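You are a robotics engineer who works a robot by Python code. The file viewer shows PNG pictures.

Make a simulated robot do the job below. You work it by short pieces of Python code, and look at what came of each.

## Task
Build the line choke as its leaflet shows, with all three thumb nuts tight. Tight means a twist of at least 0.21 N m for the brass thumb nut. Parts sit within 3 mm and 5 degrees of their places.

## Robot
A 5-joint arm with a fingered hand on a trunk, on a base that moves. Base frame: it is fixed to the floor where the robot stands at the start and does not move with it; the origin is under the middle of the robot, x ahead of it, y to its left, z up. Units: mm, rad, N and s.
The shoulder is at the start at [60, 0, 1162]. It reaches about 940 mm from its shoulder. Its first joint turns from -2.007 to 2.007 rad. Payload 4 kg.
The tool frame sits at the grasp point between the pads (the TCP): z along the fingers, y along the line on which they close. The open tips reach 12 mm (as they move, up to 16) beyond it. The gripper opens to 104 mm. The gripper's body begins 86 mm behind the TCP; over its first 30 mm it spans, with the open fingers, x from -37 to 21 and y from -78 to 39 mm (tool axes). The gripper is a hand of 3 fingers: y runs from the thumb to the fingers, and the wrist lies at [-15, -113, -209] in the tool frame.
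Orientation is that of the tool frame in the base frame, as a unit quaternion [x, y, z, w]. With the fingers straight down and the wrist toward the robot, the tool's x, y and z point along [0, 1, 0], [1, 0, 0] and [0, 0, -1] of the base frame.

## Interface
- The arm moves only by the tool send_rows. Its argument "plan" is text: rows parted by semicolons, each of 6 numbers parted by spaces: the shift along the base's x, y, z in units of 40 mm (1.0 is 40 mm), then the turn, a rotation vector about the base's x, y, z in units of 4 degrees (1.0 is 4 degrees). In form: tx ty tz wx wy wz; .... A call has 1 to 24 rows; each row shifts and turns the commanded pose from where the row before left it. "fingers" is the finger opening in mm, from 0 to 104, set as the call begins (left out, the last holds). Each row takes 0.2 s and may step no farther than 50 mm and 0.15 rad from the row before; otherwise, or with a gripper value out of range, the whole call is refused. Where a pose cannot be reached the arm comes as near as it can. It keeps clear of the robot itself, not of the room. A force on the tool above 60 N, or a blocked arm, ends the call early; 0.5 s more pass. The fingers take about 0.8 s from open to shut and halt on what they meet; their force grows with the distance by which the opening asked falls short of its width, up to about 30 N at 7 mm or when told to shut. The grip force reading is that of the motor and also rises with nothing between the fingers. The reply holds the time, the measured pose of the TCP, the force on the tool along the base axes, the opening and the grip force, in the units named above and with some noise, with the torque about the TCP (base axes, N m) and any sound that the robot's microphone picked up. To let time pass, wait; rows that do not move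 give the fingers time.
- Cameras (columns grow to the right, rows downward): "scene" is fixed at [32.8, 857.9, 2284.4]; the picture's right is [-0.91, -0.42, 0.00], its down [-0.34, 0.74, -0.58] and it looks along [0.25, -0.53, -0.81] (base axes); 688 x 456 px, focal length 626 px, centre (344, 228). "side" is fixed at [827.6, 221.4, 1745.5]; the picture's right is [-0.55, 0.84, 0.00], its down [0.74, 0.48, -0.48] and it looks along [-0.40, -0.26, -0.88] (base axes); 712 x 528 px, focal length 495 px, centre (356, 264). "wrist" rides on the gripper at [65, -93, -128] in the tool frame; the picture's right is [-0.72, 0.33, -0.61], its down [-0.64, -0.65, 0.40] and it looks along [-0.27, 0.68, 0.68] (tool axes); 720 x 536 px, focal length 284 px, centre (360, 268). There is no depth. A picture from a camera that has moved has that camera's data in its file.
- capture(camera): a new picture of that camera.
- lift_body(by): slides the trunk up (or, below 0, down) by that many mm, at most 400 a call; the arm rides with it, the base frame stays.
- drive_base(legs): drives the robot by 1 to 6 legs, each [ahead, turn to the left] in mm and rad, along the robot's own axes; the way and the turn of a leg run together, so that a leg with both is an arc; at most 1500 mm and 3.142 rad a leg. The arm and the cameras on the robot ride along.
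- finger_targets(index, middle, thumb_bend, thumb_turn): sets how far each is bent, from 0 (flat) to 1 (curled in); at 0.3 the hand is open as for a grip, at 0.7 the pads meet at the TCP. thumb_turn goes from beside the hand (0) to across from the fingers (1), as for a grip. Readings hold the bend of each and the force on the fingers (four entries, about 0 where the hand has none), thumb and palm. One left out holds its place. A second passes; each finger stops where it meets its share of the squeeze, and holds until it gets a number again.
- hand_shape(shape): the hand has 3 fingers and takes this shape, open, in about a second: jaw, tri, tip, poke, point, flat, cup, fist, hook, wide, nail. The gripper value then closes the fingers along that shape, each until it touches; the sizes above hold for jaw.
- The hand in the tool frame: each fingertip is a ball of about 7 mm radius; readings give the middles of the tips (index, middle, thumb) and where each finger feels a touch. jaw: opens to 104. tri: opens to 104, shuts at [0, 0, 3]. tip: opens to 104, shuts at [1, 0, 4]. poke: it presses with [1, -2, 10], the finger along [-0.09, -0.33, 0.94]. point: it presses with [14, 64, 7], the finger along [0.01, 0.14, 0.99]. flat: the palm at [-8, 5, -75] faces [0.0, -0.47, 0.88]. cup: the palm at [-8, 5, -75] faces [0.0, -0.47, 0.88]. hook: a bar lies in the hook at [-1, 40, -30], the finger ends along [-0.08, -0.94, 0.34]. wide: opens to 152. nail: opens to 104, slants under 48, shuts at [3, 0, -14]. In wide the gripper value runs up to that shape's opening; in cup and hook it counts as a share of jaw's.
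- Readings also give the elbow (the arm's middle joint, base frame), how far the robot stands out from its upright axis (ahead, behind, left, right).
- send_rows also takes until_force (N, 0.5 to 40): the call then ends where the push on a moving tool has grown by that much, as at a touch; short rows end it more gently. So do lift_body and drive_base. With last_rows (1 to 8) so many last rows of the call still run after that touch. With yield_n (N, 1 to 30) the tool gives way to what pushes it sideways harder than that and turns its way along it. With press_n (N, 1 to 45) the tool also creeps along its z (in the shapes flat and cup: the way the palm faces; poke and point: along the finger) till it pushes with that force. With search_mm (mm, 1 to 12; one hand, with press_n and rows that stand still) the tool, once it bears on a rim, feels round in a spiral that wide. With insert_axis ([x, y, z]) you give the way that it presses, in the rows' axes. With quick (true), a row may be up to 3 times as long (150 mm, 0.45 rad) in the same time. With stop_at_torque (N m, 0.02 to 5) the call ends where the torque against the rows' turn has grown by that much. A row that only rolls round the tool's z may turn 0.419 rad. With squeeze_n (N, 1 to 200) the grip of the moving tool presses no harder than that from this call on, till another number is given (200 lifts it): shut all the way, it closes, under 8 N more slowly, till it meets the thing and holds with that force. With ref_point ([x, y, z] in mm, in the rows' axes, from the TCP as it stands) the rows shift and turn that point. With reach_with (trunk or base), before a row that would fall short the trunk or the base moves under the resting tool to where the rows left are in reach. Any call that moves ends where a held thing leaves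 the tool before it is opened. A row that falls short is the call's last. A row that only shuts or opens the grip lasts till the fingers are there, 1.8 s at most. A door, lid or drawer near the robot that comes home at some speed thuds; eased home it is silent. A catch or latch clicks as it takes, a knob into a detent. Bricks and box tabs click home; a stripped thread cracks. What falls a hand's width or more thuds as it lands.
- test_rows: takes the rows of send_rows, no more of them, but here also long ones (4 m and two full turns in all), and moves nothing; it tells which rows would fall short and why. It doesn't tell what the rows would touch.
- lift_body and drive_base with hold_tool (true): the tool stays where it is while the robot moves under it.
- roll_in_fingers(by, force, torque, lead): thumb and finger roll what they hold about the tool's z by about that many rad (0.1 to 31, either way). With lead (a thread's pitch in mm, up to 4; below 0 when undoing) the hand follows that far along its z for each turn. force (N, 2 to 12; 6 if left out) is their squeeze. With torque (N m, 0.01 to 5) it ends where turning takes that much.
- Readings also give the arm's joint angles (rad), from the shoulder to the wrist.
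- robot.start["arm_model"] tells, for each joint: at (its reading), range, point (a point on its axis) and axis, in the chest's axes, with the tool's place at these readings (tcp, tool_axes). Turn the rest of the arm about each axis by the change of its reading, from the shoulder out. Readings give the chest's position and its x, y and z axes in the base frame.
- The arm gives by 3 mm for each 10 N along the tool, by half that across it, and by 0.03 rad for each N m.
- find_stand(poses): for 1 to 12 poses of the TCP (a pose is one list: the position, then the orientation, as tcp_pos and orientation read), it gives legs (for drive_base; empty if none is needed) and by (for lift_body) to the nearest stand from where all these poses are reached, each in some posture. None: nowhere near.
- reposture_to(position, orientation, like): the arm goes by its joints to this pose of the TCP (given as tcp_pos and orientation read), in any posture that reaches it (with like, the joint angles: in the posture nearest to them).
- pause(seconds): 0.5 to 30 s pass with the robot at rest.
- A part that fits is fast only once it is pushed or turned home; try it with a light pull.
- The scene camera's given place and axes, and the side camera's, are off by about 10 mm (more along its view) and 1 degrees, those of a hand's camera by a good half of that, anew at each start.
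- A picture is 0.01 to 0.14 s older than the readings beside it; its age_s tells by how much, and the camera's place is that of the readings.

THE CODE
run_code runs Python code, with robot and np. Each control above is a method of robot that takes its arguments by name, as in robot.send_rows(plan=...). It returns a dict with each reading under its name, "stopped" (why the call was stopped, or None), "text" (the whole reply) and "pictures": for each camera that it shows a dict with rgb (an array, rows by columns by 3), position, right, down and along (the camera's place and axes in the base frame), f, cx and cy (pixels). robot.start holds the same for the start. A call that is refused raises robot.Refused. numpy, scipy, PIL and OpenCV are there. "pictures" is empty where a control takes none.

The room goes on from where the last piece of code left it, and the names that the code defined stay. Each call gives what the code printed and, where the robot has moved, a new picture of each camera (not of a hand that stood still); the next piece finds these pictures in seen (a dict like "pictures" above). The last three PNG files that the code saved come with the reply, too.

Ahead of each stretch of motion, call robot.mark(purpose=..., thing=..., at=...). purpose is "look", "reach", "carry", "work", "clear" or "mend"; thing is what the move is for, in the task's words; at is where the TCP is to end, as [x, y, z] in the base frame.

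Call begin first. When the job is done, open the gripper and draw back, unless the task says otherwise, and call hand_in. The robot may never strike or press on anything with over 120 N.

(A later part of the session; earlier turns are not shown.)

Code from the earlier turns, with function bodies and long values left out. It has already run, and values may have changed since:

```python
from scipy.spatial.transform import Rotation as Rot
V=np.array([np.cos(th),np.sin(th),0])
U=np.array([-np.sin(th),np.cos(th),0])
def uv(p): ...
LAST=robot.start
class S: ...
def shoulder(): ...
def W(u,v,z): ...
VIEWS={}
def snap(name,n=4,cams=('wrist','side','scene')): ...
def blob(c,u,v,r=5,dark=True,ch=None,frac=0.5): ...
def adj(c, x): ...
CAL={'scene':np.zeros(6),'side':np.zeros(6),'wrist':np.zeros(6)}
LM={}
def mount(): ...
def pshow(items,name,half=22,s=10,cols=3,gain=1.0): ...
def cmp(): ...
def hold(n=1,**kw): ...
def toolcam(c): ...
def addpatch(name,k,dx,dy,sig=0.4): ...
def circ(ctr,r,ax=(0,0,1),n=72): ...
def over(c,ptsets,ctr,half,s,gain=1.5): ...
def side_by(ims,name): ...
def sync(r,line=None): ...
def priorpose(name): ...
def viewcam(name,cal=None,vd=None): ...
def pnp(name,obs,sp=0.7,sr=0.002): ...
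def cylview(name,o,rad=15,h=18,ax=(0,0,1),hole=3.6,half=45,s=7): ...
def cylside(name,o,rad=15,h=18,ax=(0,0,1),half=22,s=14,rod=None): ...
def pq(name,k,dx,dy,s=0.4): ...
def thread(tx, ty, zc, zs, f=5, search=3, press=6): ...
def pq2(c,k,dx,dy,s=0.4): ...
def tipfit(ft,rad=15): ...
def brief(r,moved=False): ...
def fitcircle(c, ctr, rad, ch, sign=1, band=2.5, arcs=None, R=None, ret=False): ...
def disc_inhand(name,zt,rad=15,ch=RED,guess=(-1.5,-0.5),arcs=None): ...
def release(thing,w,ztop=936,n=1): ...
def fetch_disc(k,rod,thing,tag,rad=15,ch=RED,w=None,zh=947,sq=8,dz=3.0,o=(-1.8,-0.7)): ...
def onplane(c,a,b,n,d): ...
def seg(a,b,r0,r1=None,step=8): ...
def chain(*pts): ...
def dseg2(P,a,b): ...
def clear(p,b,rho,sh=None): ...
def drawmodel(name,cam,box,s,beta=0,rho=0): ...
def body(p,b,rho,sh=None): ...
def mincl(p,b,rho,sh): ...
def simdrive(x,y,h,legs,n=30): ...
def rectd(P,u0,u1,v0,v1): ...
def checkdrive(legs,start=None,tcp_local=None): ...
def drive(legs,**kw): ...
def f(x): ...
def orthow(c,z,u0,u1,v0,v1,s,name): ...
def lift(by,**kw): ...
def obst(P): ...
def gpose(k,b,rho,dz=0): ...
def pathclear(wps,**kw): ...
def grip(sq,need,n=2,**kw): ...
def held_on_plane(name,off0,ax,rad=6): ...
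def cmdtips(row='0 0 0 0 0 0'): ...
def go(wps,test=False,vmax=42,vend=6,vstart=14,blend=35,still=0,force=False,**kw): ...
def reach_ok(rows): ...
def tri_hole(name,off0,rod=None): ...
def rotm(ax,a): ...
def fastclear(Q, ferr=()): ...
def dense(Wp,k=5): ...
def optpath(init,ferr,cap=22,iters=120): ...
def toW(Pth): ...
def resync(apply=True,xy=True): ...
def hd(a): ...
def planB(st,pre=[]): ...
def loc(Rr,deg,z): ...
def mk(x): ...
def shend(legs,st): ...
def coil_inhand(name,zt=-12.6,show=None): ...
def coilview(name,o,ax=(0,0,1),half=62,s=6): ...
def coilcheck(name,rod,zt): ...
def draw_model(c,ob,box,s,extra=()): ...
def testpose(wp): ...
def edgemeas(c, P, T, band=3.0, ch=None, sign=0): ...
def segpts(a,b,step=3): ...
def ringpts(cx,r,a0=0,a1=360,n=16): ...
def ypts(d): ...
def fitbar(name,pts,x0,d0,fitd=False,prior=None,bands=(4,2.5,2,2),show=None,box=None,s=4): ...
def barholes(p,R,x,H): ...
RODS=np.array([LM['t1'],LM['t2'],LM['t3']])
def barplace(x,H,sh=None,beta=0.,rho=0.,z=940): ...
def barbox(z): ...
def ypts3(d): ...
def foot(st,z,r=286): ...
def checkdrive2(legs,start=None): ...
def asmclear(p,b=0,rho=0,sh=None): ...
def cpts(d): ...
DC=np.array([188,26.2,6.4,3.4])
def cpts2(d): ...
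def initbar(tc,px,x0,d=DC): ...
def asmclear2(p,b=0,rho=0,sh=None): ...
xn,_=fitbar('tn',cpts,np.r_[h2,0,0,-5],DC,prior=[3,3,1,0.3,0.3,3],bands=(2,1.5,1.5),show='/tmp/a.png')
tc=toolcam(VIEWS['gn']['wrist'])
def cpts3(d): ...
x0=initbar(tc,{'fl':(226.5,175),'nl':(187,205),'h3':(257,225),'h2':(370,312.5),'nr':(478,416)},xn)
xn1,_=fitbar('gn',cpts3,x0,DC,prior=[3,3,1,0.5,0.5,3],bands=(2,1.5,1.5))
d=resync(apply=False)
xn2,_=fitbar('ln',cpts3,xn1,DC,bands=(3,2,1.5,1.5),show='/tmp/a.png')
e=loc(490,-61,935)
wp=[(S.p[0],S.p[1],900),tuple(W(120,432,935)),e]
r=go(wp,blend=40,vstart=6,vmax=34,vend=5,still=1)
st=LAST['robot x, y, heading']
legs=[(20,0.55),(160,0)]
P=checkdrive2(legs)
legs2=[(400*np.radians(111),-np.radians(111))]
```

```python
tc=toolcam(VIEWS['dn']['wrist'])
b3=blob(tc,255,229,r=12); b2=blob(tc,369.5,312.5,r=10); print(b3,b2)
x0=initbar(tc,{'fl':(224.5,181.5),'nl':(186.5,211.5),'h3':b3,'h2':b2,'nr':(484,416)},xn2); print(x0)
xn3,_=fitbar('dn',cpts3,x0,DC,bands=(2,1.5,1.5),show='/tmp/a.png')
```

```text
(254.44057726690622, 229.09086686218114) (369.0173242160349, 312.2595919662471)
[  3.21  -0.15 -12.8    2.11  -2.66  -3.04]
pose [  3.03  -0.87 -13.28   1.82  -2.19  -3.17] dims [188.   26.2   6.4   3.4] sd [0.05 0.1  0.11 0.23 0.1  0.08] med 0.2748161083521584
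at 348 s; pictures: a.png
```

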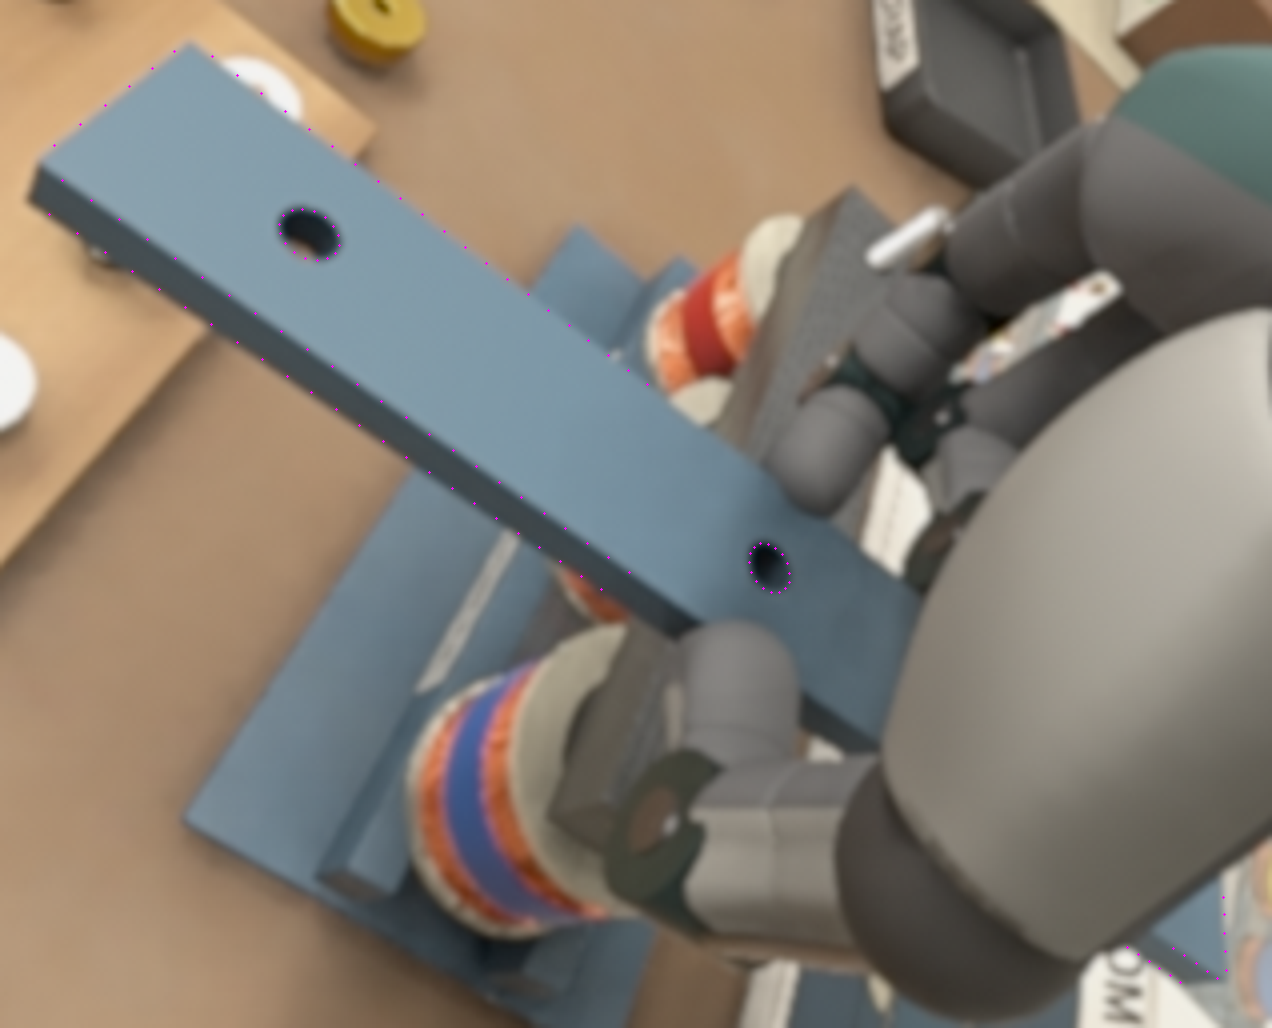

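```python
for u_ in (-50,-35,-20,-5,10):
    sh=W(u_,-55,1202); print(u_,[np.round(barplace(xn3,6.4,sh,0,np.radians(rh))[1:],1).tolist() for rh in (0,3,6)])
legs=[(0,0.565),(180,0),(398*np.radians(108),-np.radians(108))]; P=checkdrive2(legs)
tl=Rot.from_rotvec([0,0,-S.head]).apply(S.p-np.r_[st[:2],0])[:2]; checkdrive(legs,tcp_local=tl);
```

```text
-50 [[-6.0, -2.1, -1.9], [-3.4, -0.3, -1.8], [-0.8, 1.5, -1.8]]
-35 [[-4.4, -2.1, -1.9], [-1.8, -0.3, -1.8], [0.8, 1.5, -1.8]]
-20 [[-2.8, -2.1, -1.9], [-0.2, -0.3, -1.8], [2.4, 1.5, -1.8]]
-5 [[-1.2, -2.1, -1.9], [1.4, -0.3, -1.8], [4.0, 1.5, -1.8]]
10 [[0.4, -2.1, -1.9], [3.0, -0.3, -1.8], [5.5, 1.5, -1.8]]
end [-96. -87.] h 17.3 sh [-39. -69.] wheel-R 11.0 wheel-L 549.0 wheel-wall 117.0 round-R 63.0 round-wall 75.0
end [-95.96 -86.74   0.  ] head 54.60542225812736 legR 67.88430312428517 legL 350.6576286501862 wall 74.78555213264917
 column-table 204.49761831858513
 tcp-leaflet 124.88039982510838 tcp-wall 394.8803998251084 tcp-rods 33.880399825108384 end [ 56.96 412.23   0.  ]
at 348 s; pictures: none, as the robot has not moved
```

```python
legs=[(0,0.565),(180,0),(398*np.radians(109.3),-np.radians(109.3))]; P=checkdrive2(legs)
r=drive(legs)
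v=snap('en',n=4,cams=('wrist',)); tc=toolcam(VIEWS['en']['wrist'])
print(uv(shoulder()),71.9-np.degrees(S.head),r['fingertips'])
```

```text
end [-87. -84.] h 18.6 sh [-31. -65.] wheel-R 11.0 wheel-L 548.0 wheel-wall 117.0 round-R 63.0 round-wall 75.0
base [-123.7, -51.4, 0.983] [ -87.29 -101.61] chest [-124.1  -51.8 1200.6] 56.27020664385421
t 356.3 tcp [395.1, -42.2, 933.1] cmd [397.5 -42.3 932.8] F [0.7, 0.2, -0.9] T [0.0, 0.03, 0.04] w 20.1 g 13.6 [12.4, 0.0, 0.1, 0.0, 13.0, 0.0]
   > touch: [[-1.4, 12.4, -8.8], -, [1.3, -14.1, -12.5]]
   > stops so far: 1
   > cut short: leg 3
[ -30.01  -85.7  1200.6 ] 15.629793356145797 [[2.6, 17.0, -13.5], [-8.7, -3.2, -58.6], [2.6, -18.1, -13.9]]
at 356 s; pictures: scene, wrist, side
```

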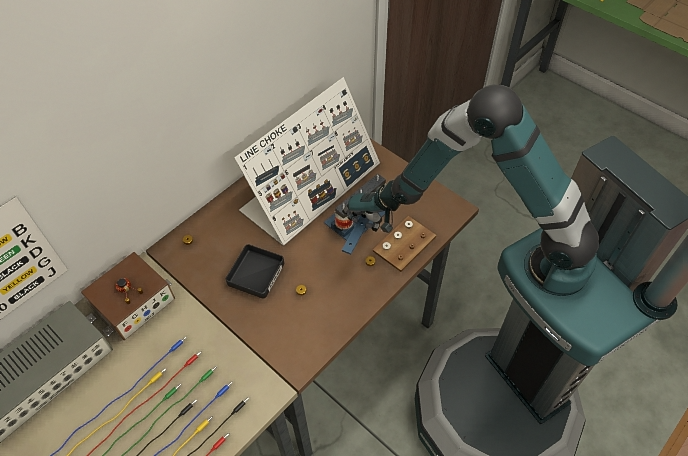

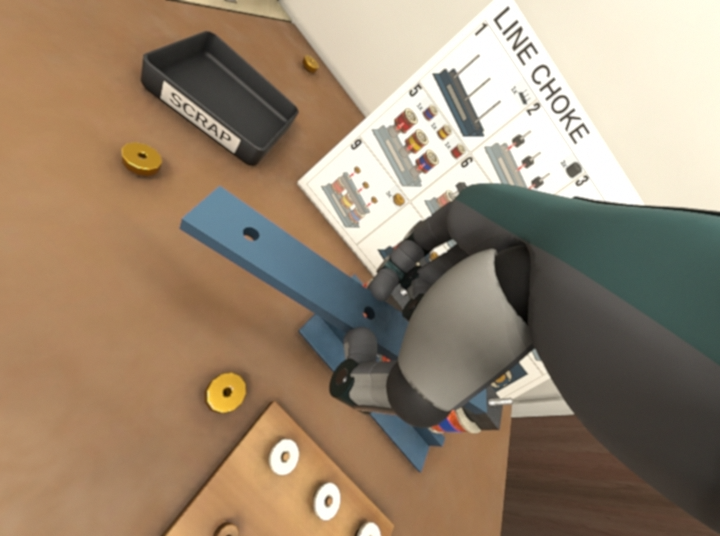

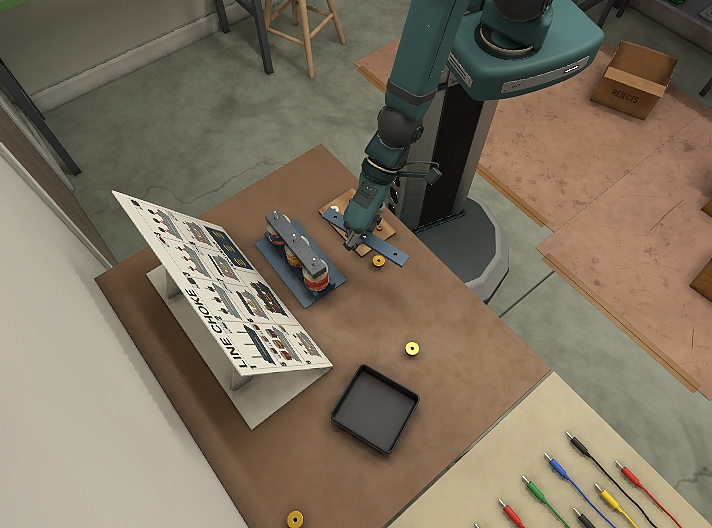

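```python
b3=blob(tc,251,234,r=12); b2=blob(tc,369,313,r=10); print(b3,b2)
x0=initbar(tc,{'fl':(220,187),'nl':(182,219.5),'h3':b3,'h2':b2},xn3); print(x0)
def cpts4(d):
    L,Wd,H,rh=d; l,w=L/2,Wd/2
    E=[segpts((l-3,w,0),(24,w,0)),segpts((l,-w+3,0),(l,w-3,0)),segpts((l-3,-w,0),(18,-w,0)),segpts((l-3,-w,H),(36,-w,H)),ringpts(70,rh),ringpts(0,rh)]
    return np.vstack([e[0] for e in E]),np.vstack([e[1] for e in E])
xn4,_=fitbar('en',cpts4,x0,DC,prior=[1,1,1,2,5,5],bands=(2,1.5,1.5),show='/tmp/a.png',box=(165,170,520,440))
c,pp,R=viewcam('en'); cs=adj(snap('en_s',n=4,cams=('side',))['side'],CAL['side'])
Ht,_=barholes(pp,R,xn4,0); print([uv(h).round(1) for h in Ht])
pshow([(cs,Ht[2],[3.5],'3 side'),(cs,Ht[1],[3.5],'2 side'),(cs,Ht[0],[3.5],'1 side')],'/tmp/b.png',half=26,s=8,gain=1.5)
for rh in (0,3,5,7,9): print(rh,np.round(barplace(xn4,6.4,None,0,np.radians(rh))[1:],2))
```

```text
(251.54121910198947, 233.29114396879854) (369.92433501653824, 312.9010101949738)
[  3.11  -0.87 -13.82   0.72  -4.7   -4.14]
pose [  2.87  -0.86 -13.25   1.28  -2.84  -5.2 ] dims [188.   26.2   6.4   3.4] sd [0.08 0.15 0.18 0.24 0.32 0.24] med 0.2278216397415765
[array([ 18.2, 408.5, 950.2]), array([ 85. , 388. , 946.7]), array([151.9, 367.5, 943.2])]
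0 [-5.92 -2.78 -1.4 ]
3 [-3.37 -0.98 -1.28]
5 [-1.66  0.23 -1.24]
7 [ 0.04  1.43 -1.23]
9 [ 1.74  2.63 -1.25]
at 356 s; pictures: a.png, b.png
```

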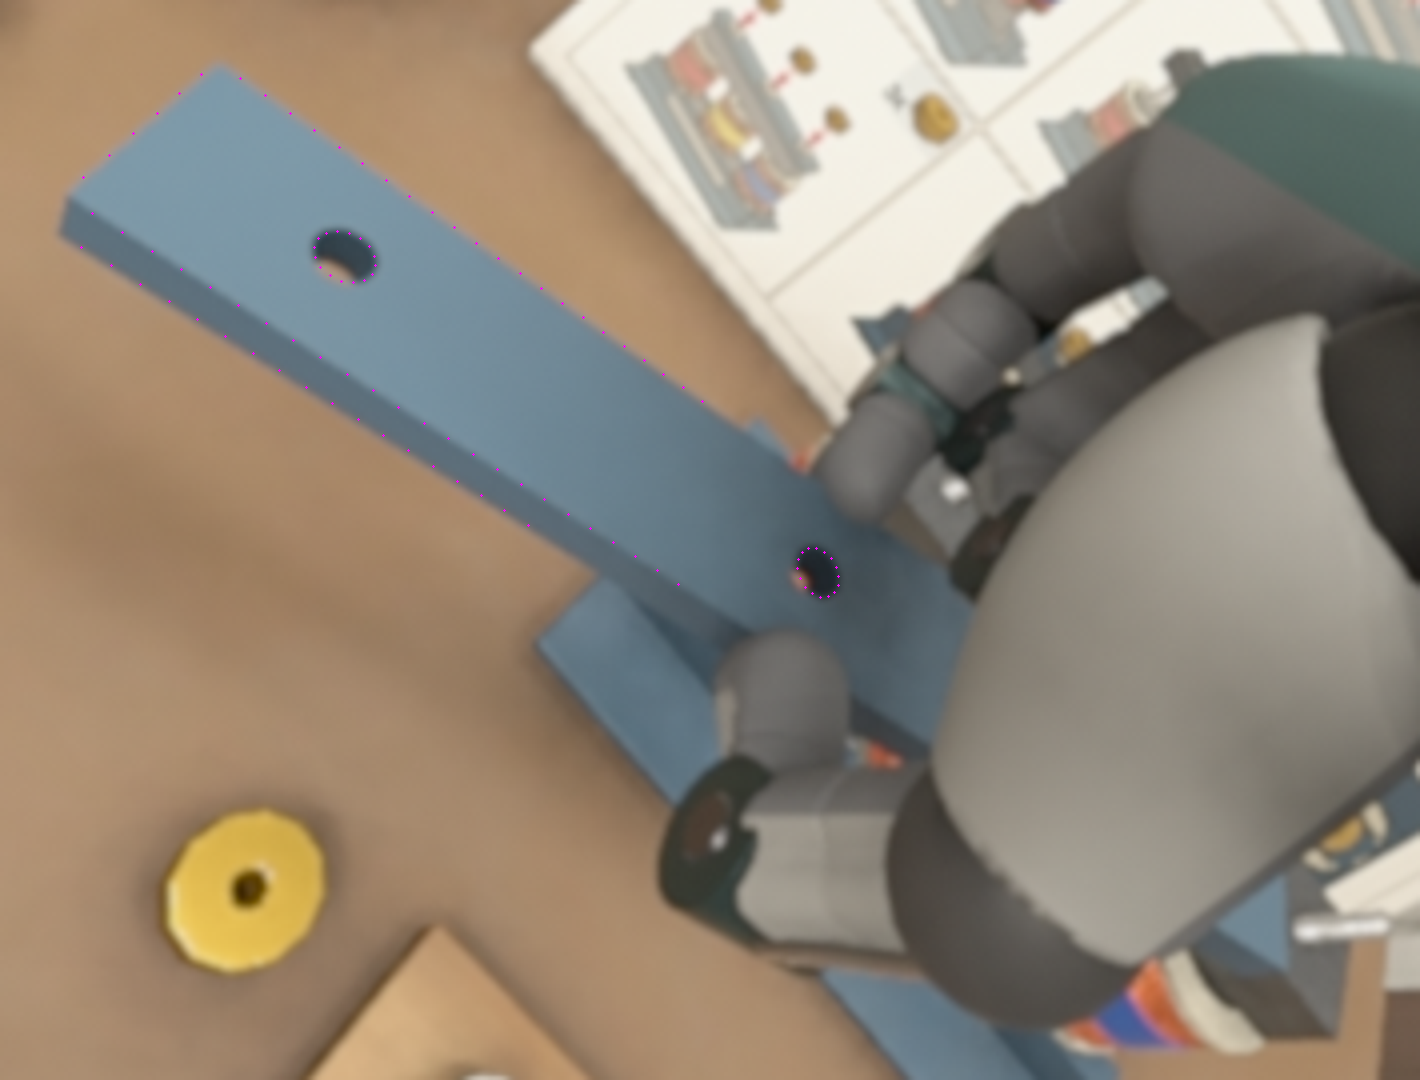

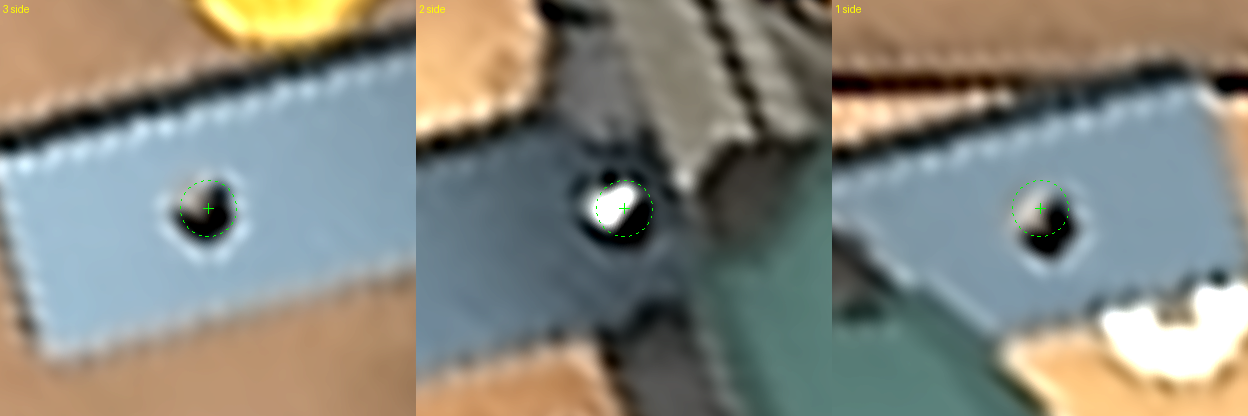

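```python
d=resync(apply=False); S.p=S.p+d*0.7; S.nz=9
xg=xn4.copy(); xg[4]=-3.8; xg[5]=-4.7
be,rh=np.radians(-1.0),np.radians(6.3)
p,yw,tl,rl=barplace(xg,6.4,None,be,rh,z=936); print(uv(p),yw,tl,rl)
r=go([(p[0],p[1],936,be,rh)],vmax=30,vstart=8,vend=3,still=2)
v=snap('an',n=6)
c,pp,R=viewcam('an'); cs=adj(v['side'],CAL['side']); cc=adj(v['scene'],CAL['scene'])
Ht,_=barholes(pp,R,xg,0)
pshow([(c,LM[k],[3],k) for k in ('t3','t2','t1')]+[(cs,Ht[2],[3.5],'3 side'),(cs,Ht[1],[3.5],'2 side'),(cs,Ht[0],[3.5],'1 side')],'/tmp/b.png',half=18,s=11,gain=1.3)
xn5,_=fitbar('an',cpts4,xg,DC,prior=[1,1,1,2,1,1],bands=(2,1.5,1.5),show='/tmp/a.png',box=(165,170,520,440))
```

```text
cmd offset [-2.99 -0.59  2.2 ]
[-21.82 484.09 936.  ] -0.08085939934495993 0.05030928413001537 -0.2873448062120531
t 358.3 tcp [453.4, -169.9, 934.6] cmd [ 453.4 -171.1  936. ] F [0.0, 0.6, -1.2] T [0.03, -0.01, -0.01] w 20.1 g 14.3 [12.4, 0.1, 0.1, 0.1, 13.1, 0.0]
   > mean force: [-0.34, -0.07, -1.3]
   > touch: [[-0.6, 11.0, -8.7], -, [1.0, -13.5, -12.1]]
   > stops so far: 1
pose [  3.01  -0.87 -13.23   0.75  -4.17  -4.67] dims [188.   26.2   6.4   3.4] sd [0.08 0.14 0.18 0.27 0.3  0.23] med 0.32408137259997943
at 358 s; pictures: scene, wrist, side, b.png, a.png
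```

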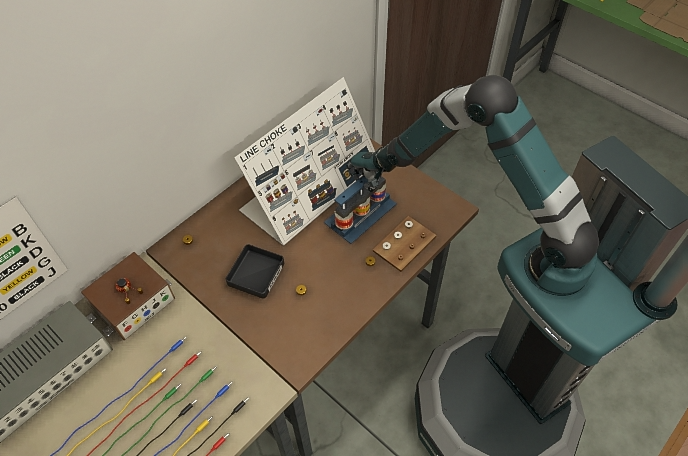

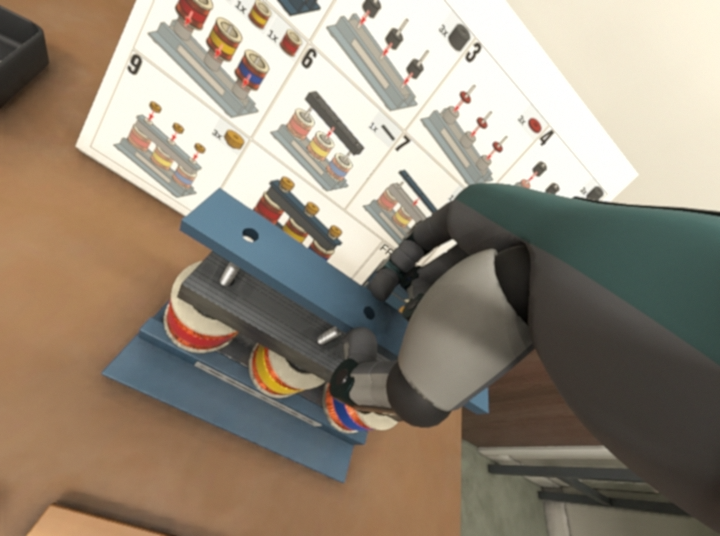

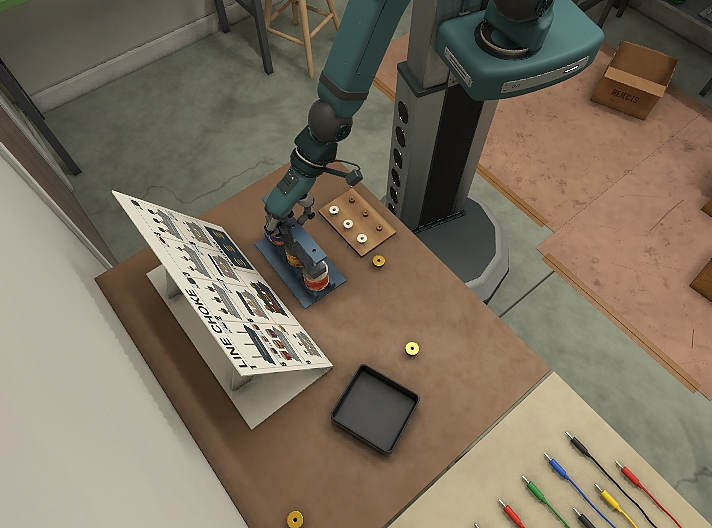

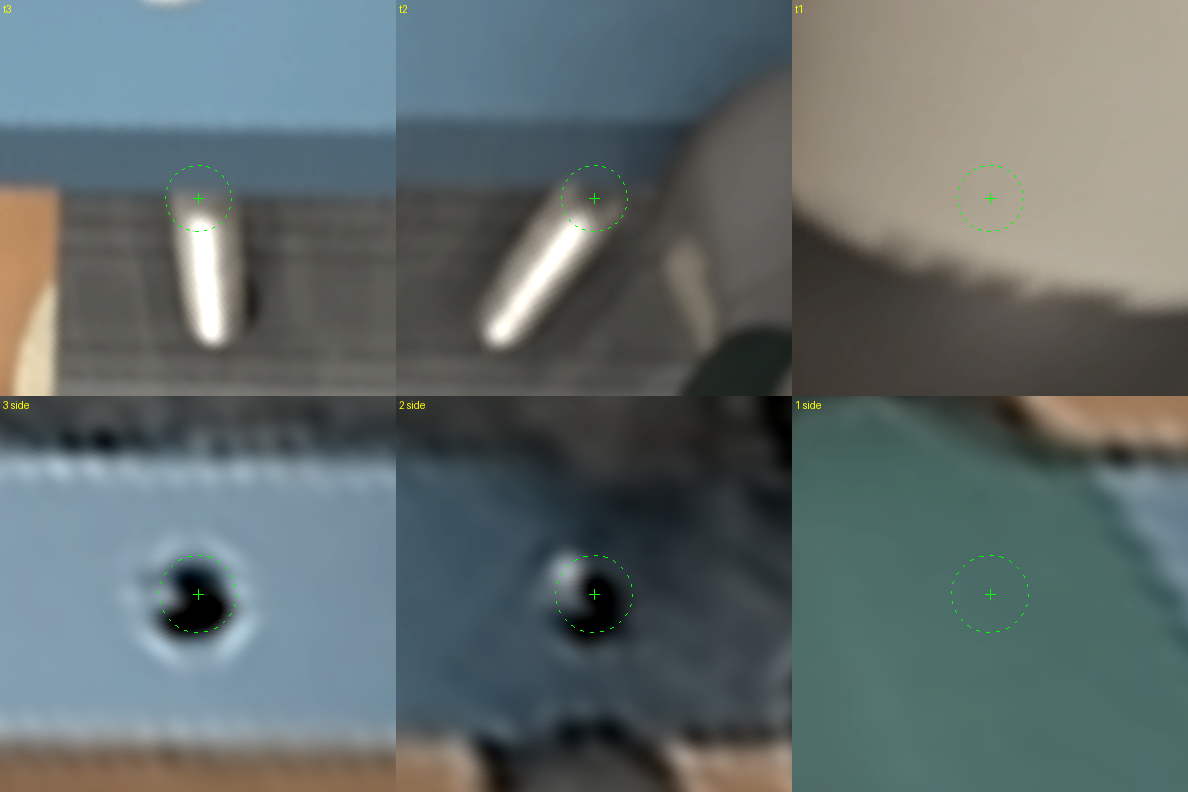

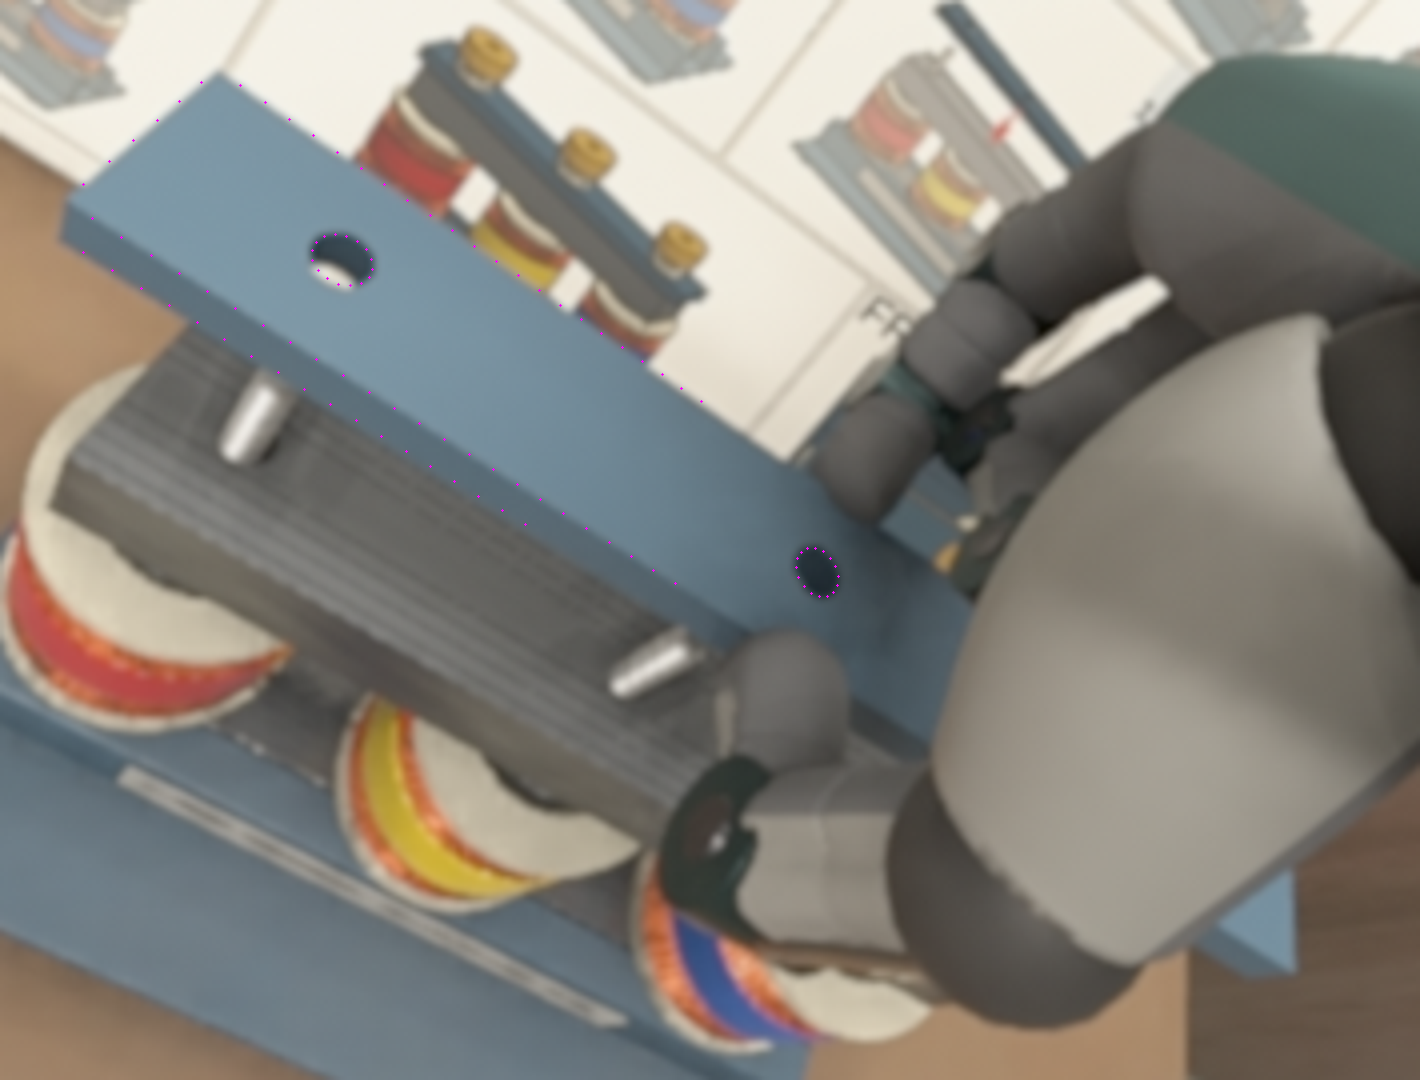

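```python
pnp('an',[pq('an','t3',0.25,0.1),pq('an','t2',-0.15,0.2)])
c,pp,R=viewcam('an'); tc=toolcam(VIEWS['an']['wrist'])
def cpts5(d):
    L,Wd,H,rh=d; l,w=L/2,Wd/2
    E=[segpts((l-3,w,0),(72,w,0)),segpts((32,w,0),(14,w,0)),segpts((l,-w+3,0),(l,w-3,0)),segpts((l-3,-w,0),(18,-w,0)),segpts((l-3,-w,H),(30,-w,H)),
       segpts((-l+2,-w,H),(-80,-w,H),1.5),segpts((-l,-w+2,0),(-l,2,0),1.5),segpts((-l+2,-w,0),(-78,-w,0),1.5),ringpts(0,rh)]
    return np.vstack([e[0] for e in E]),np.vstack([e[1] for e in E])
x0=initbar(tc,{'fl':(219.7,187.5),'nl':(181.7,220),'h3':(250.3,235.2),'h2':(369.4,313),'nr':(489.5,413)},xn5); print(x0)
xn6,dd=fitbar('an',cpts5,x0,DC,fitd=True,prior=[1,1,1,2,2,2],bands=(1.5,1.5),show='/tmp/a.png',box=(165,170,520,440))
Hb,Rw_=barholes(pp,R,xn6,6.2); print('bottom holes - rods',[(uv(h)-uv(t)).round(2).tolist() for h,t in zip(Hb,RODS)])
Ht,_=barholes(pp,R,xn6,0)
def baroutline(pp,R,x,L,Wd,H=0):
    Rb=Rot.from_rotvec(np.radians(x[3:6])).as_matrix(); cs_=[np.array([a*L/2,b*Wd/2,H]) for a,b in ((1,1),(1,-1),(-1,-1),(-1,1),(1,1))]
    P=np.vstack([segpts(cs_[i],cs_[i+1],3)[0] for i in range(4)]); return pp+(P@Rb.T+x[:3])@R.T
side_by([over(cs,[baroutline(pp,R,xn6,188,26.2),Ht],Ht[1],42,10),over(cc,[baroutline(pp,R,xn6,188,26.2),Ht],Ht[1],36,11.6)],'/tmp/b.png')
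```

```text
pnp [-0.29  0.23  0.33] [ 0.01  0.   -0.  ] res [-0.35 -0.38  0.39  0.44]
[  3.08  -0.76 -13.21   1.02  -4.61  -4.37]
pose [  3.08  -0.95 -13.1    0.72  -4.55  -4.22] dims [188.05  26.12   7.68   3.49] sd [0.34 0.5  0.61 0.79 0.07 0.05] med 0.07562768662994758
bottom holes - rods [[0.42, -1.0, 27.13], [0.28, -0.92, 26.02], [0.15, -0.84, 24.91]]
at 358 s; pictures: a.png, b.png
```

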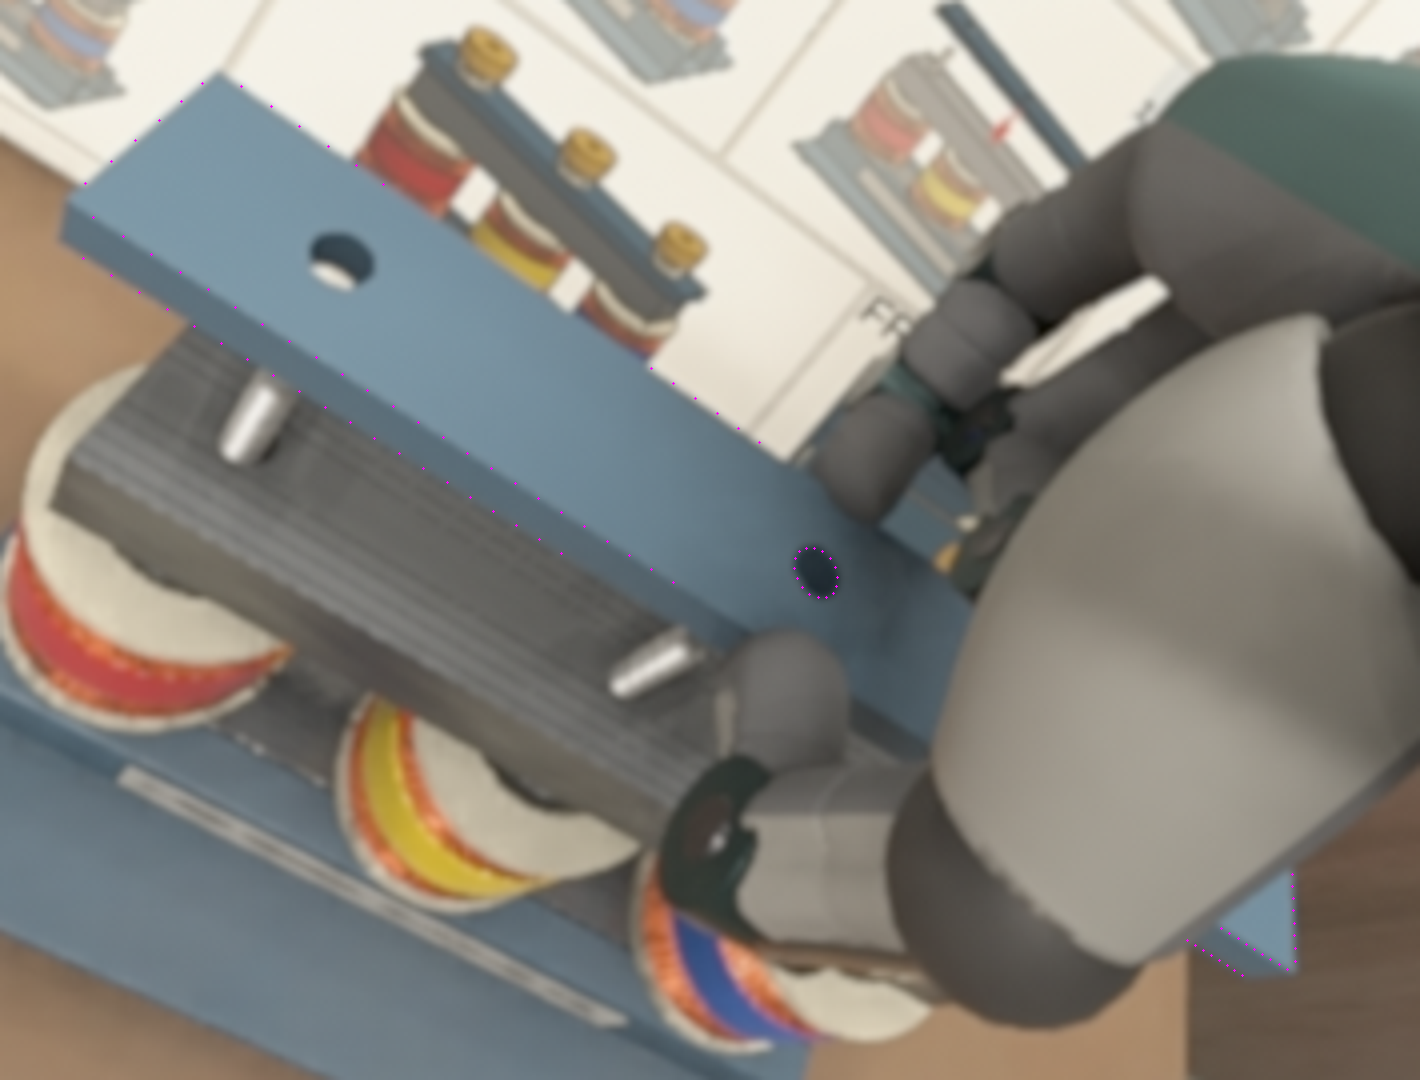

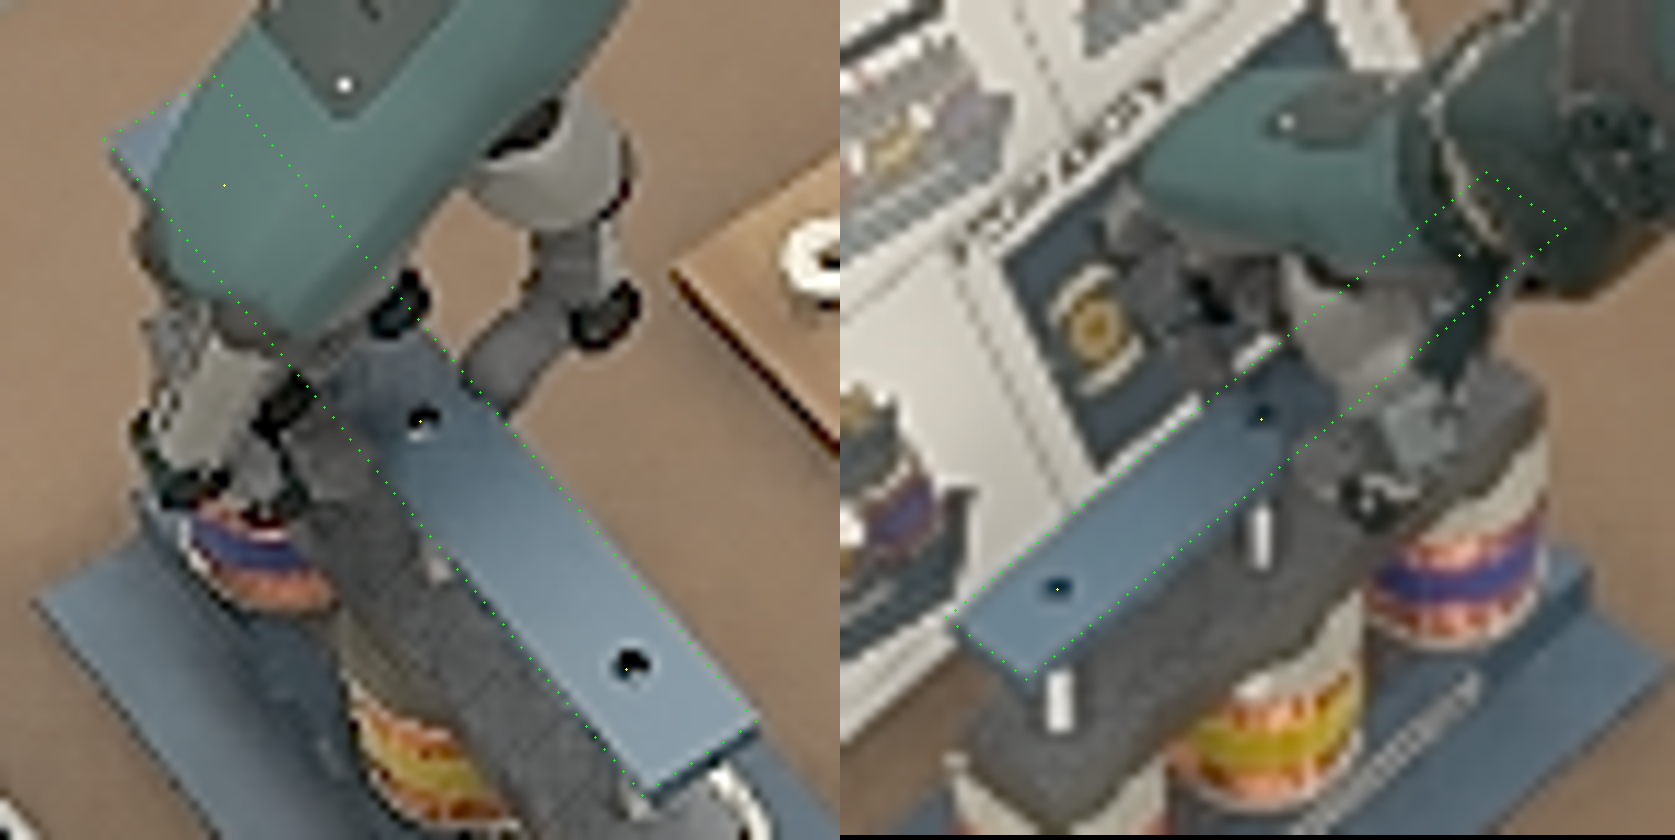

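```python
t=S.p-0.35*U+1.05*V; dz=S.p[2]-pp[2]; print(dz)
r=go([(t[0],t[1],924),(t[0],t[1],915+dz)],blend=4,vmax=10,vstart=6,vend=3)
r=go([(t[0],t[1],902+dz)],vmax=2,vstart=2,vend=2,until_force=2.5); print(r['stopped'])
v=snap('in',cams=('wrist','side'))
xn7,_=fitbar('in',cpts5,xn6,dd,prior=[1,1,1,2,2,2],bands=(2.5,1.5,1.5),show='/tmp/a.png',box=(165,170,520,440))
```

```text
1.1200420343675432
t 359.6 tcp [452.9, -171.4, 916.6] cmd [ 454.2 -171.8  916.1] F [0.8, -0.9, -1.8] T [-0.03, -0.01, 0.04] w 19.2 g 14.2 [11.7, 0.1, 0.0, 0.0, 12.2, 0.0]
   > touch: [[0.0, 11.8, -8.5], -, [2.0, -14.1, -11.8]]
   > stops so far: 1
t 361.2 tcp [453.8, -169.8, 911.9] cmd [ 454.2 -171.8  911.9] F [-0.7, -0.2, -0.7] T [-0.02, 0.01, -0.01] w 2.9 g 14.1 [0.0, 0.1, 0.0, 0.0, 0.0, 0.0]
   > stops so far: 1
   > stopped in row 6: the force on the tool changed by as much as was asked; the commanded pose now lies on the row's line, as far along as the tool got
stopped in row 6: the force on the tool changed by as much as was asked; the commanded pose now lies on the row's line, as far along as the tool got
pose [  3.14  -0.7  -13.08   0.25  -5.31  -3.86] dims [188.05  26.12   7.68   3.49] sd [0.15 0.19 0.24 0.4  0.26 0.19] med 0.15477763495560953
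at 362 s; pictures: scene, wrist, side, a.png
```

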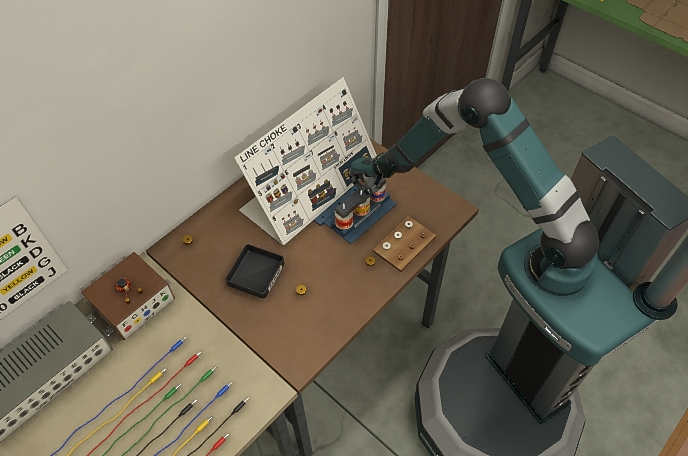

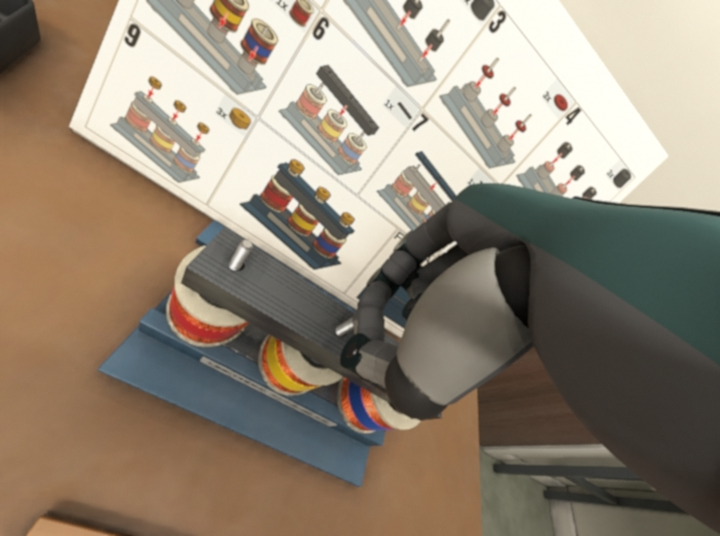

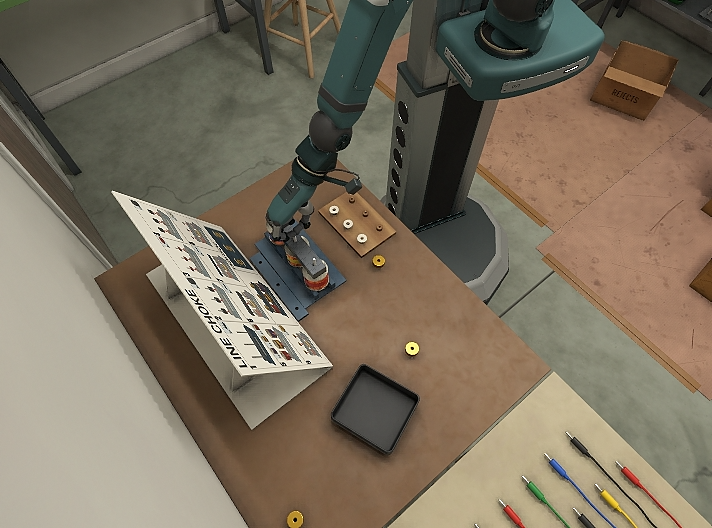

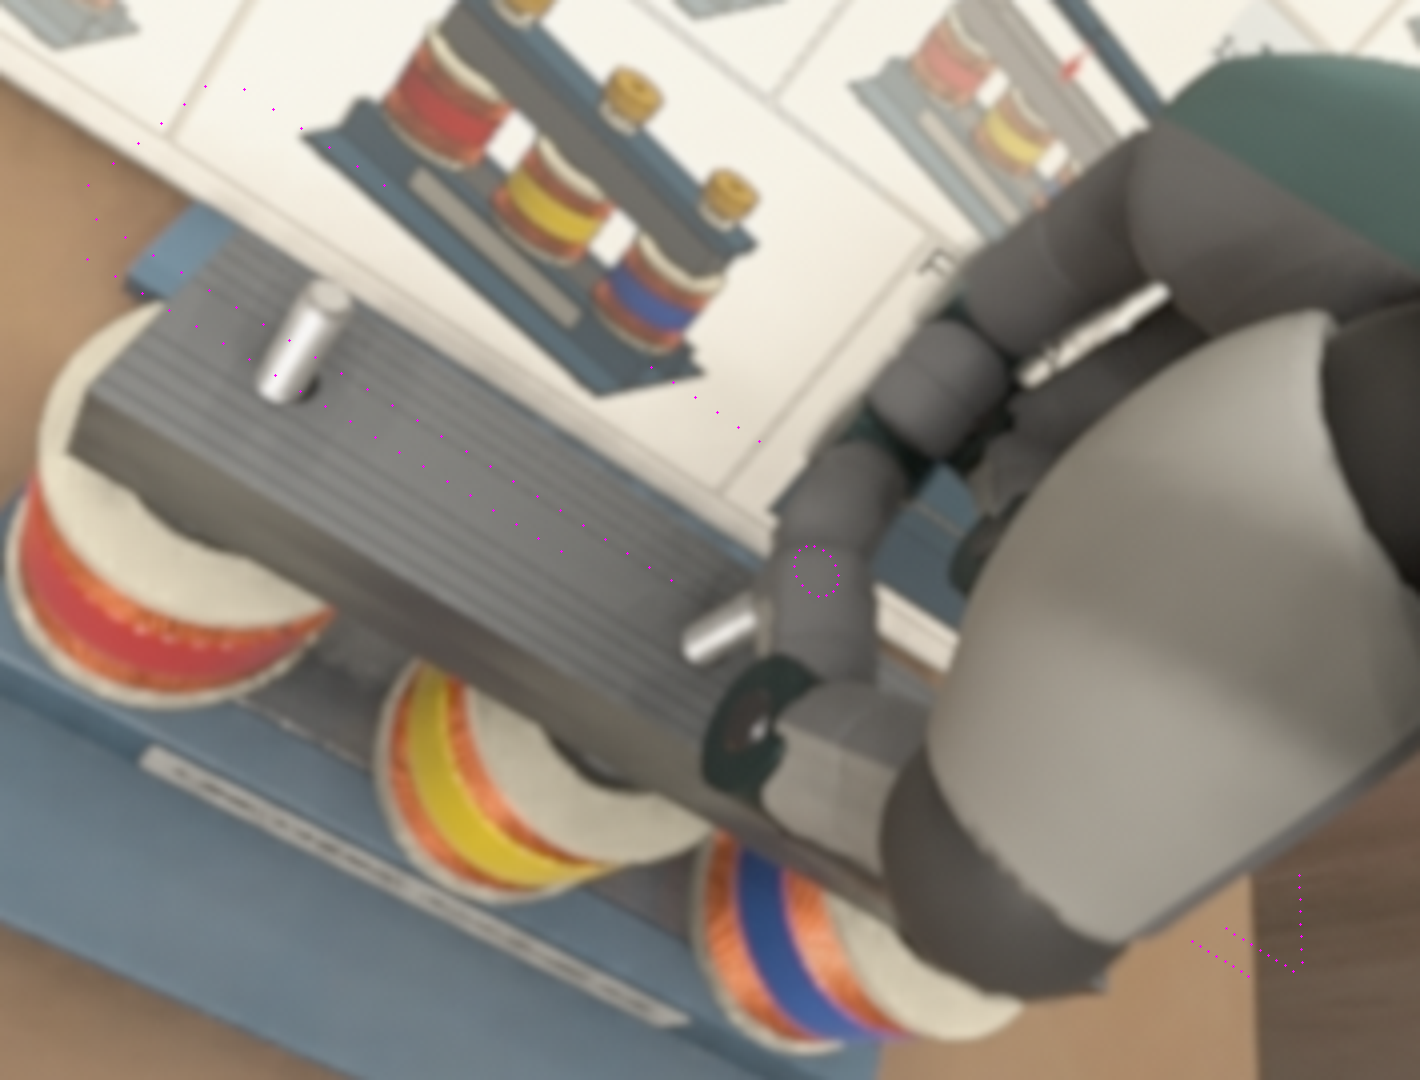

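```python
print(r['text'])
v=snap('fall',n=10); cs=adj(v['side'],CAL['side']); cc=adj(v['scene'],CAL['scene'])
ctr=W(-20,540,806)
c1=adj(VIEWS['free1']['side'],CAL['side'])
pshow([(c1,ctr,[],'before'),(cs,ctr,[],'now')],'/tmp/a.png',half=125,s=3,gain=1.3)
side_by([over(cs,[],ctr,55,7),over(cc,[],ctr,45,8.5)],'/tmp/b.png')
```

```text
time_s: 361.2
tcp_pos: [453.8, -169.8, 911.9]
orientation: [0.838, 0.545, 0.03, -0.013]
ft_force: [-0.7, -0.2, -0.7]
ft_torque: [-0.02, 0.01, -0.01]
width: 2.9
gripper_force: 14.1
shape: nail
bend: [0.77, 1.0, 1.0, 1.0]
finger forces: [0.0, 0.1, 0.0, 0.0, 0.0, 0.0]
fingertips: [[4.4, 2.8, -16.8], [-8.7, -3.0, -58.2], [3.7, -7.6, -17.4]]
joint angles: [1.314, 0.766, 0.0, 1.92, 0.0, -0.204, 0.106]
elbow: [155.7, -87.4, 1418.7]
joints allow a turn about the tool's z of: [0.0, 0.0]
trunk travel left (down, up): [-714.0, 276.0]
robot x, y, heading: [-123.7, -51.4, 0.983]
stands out: [286.0, 286.0, 326.0, 595.0]
chest position: [-124.0, -51.9, 1200.5]
chest axes: [[0.5554, 0.8316, 0.0], [-0.8316, 0.5554, 0.0003], [0.0002, -0.0001, 1.0]]
stops so far: 1
stopped in row 6: the force on the tool changed by as much as was asked; the commanded pose now lies on the row's line, as far along as the tool got
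at 362 s; pictures: a.png, b.png
```

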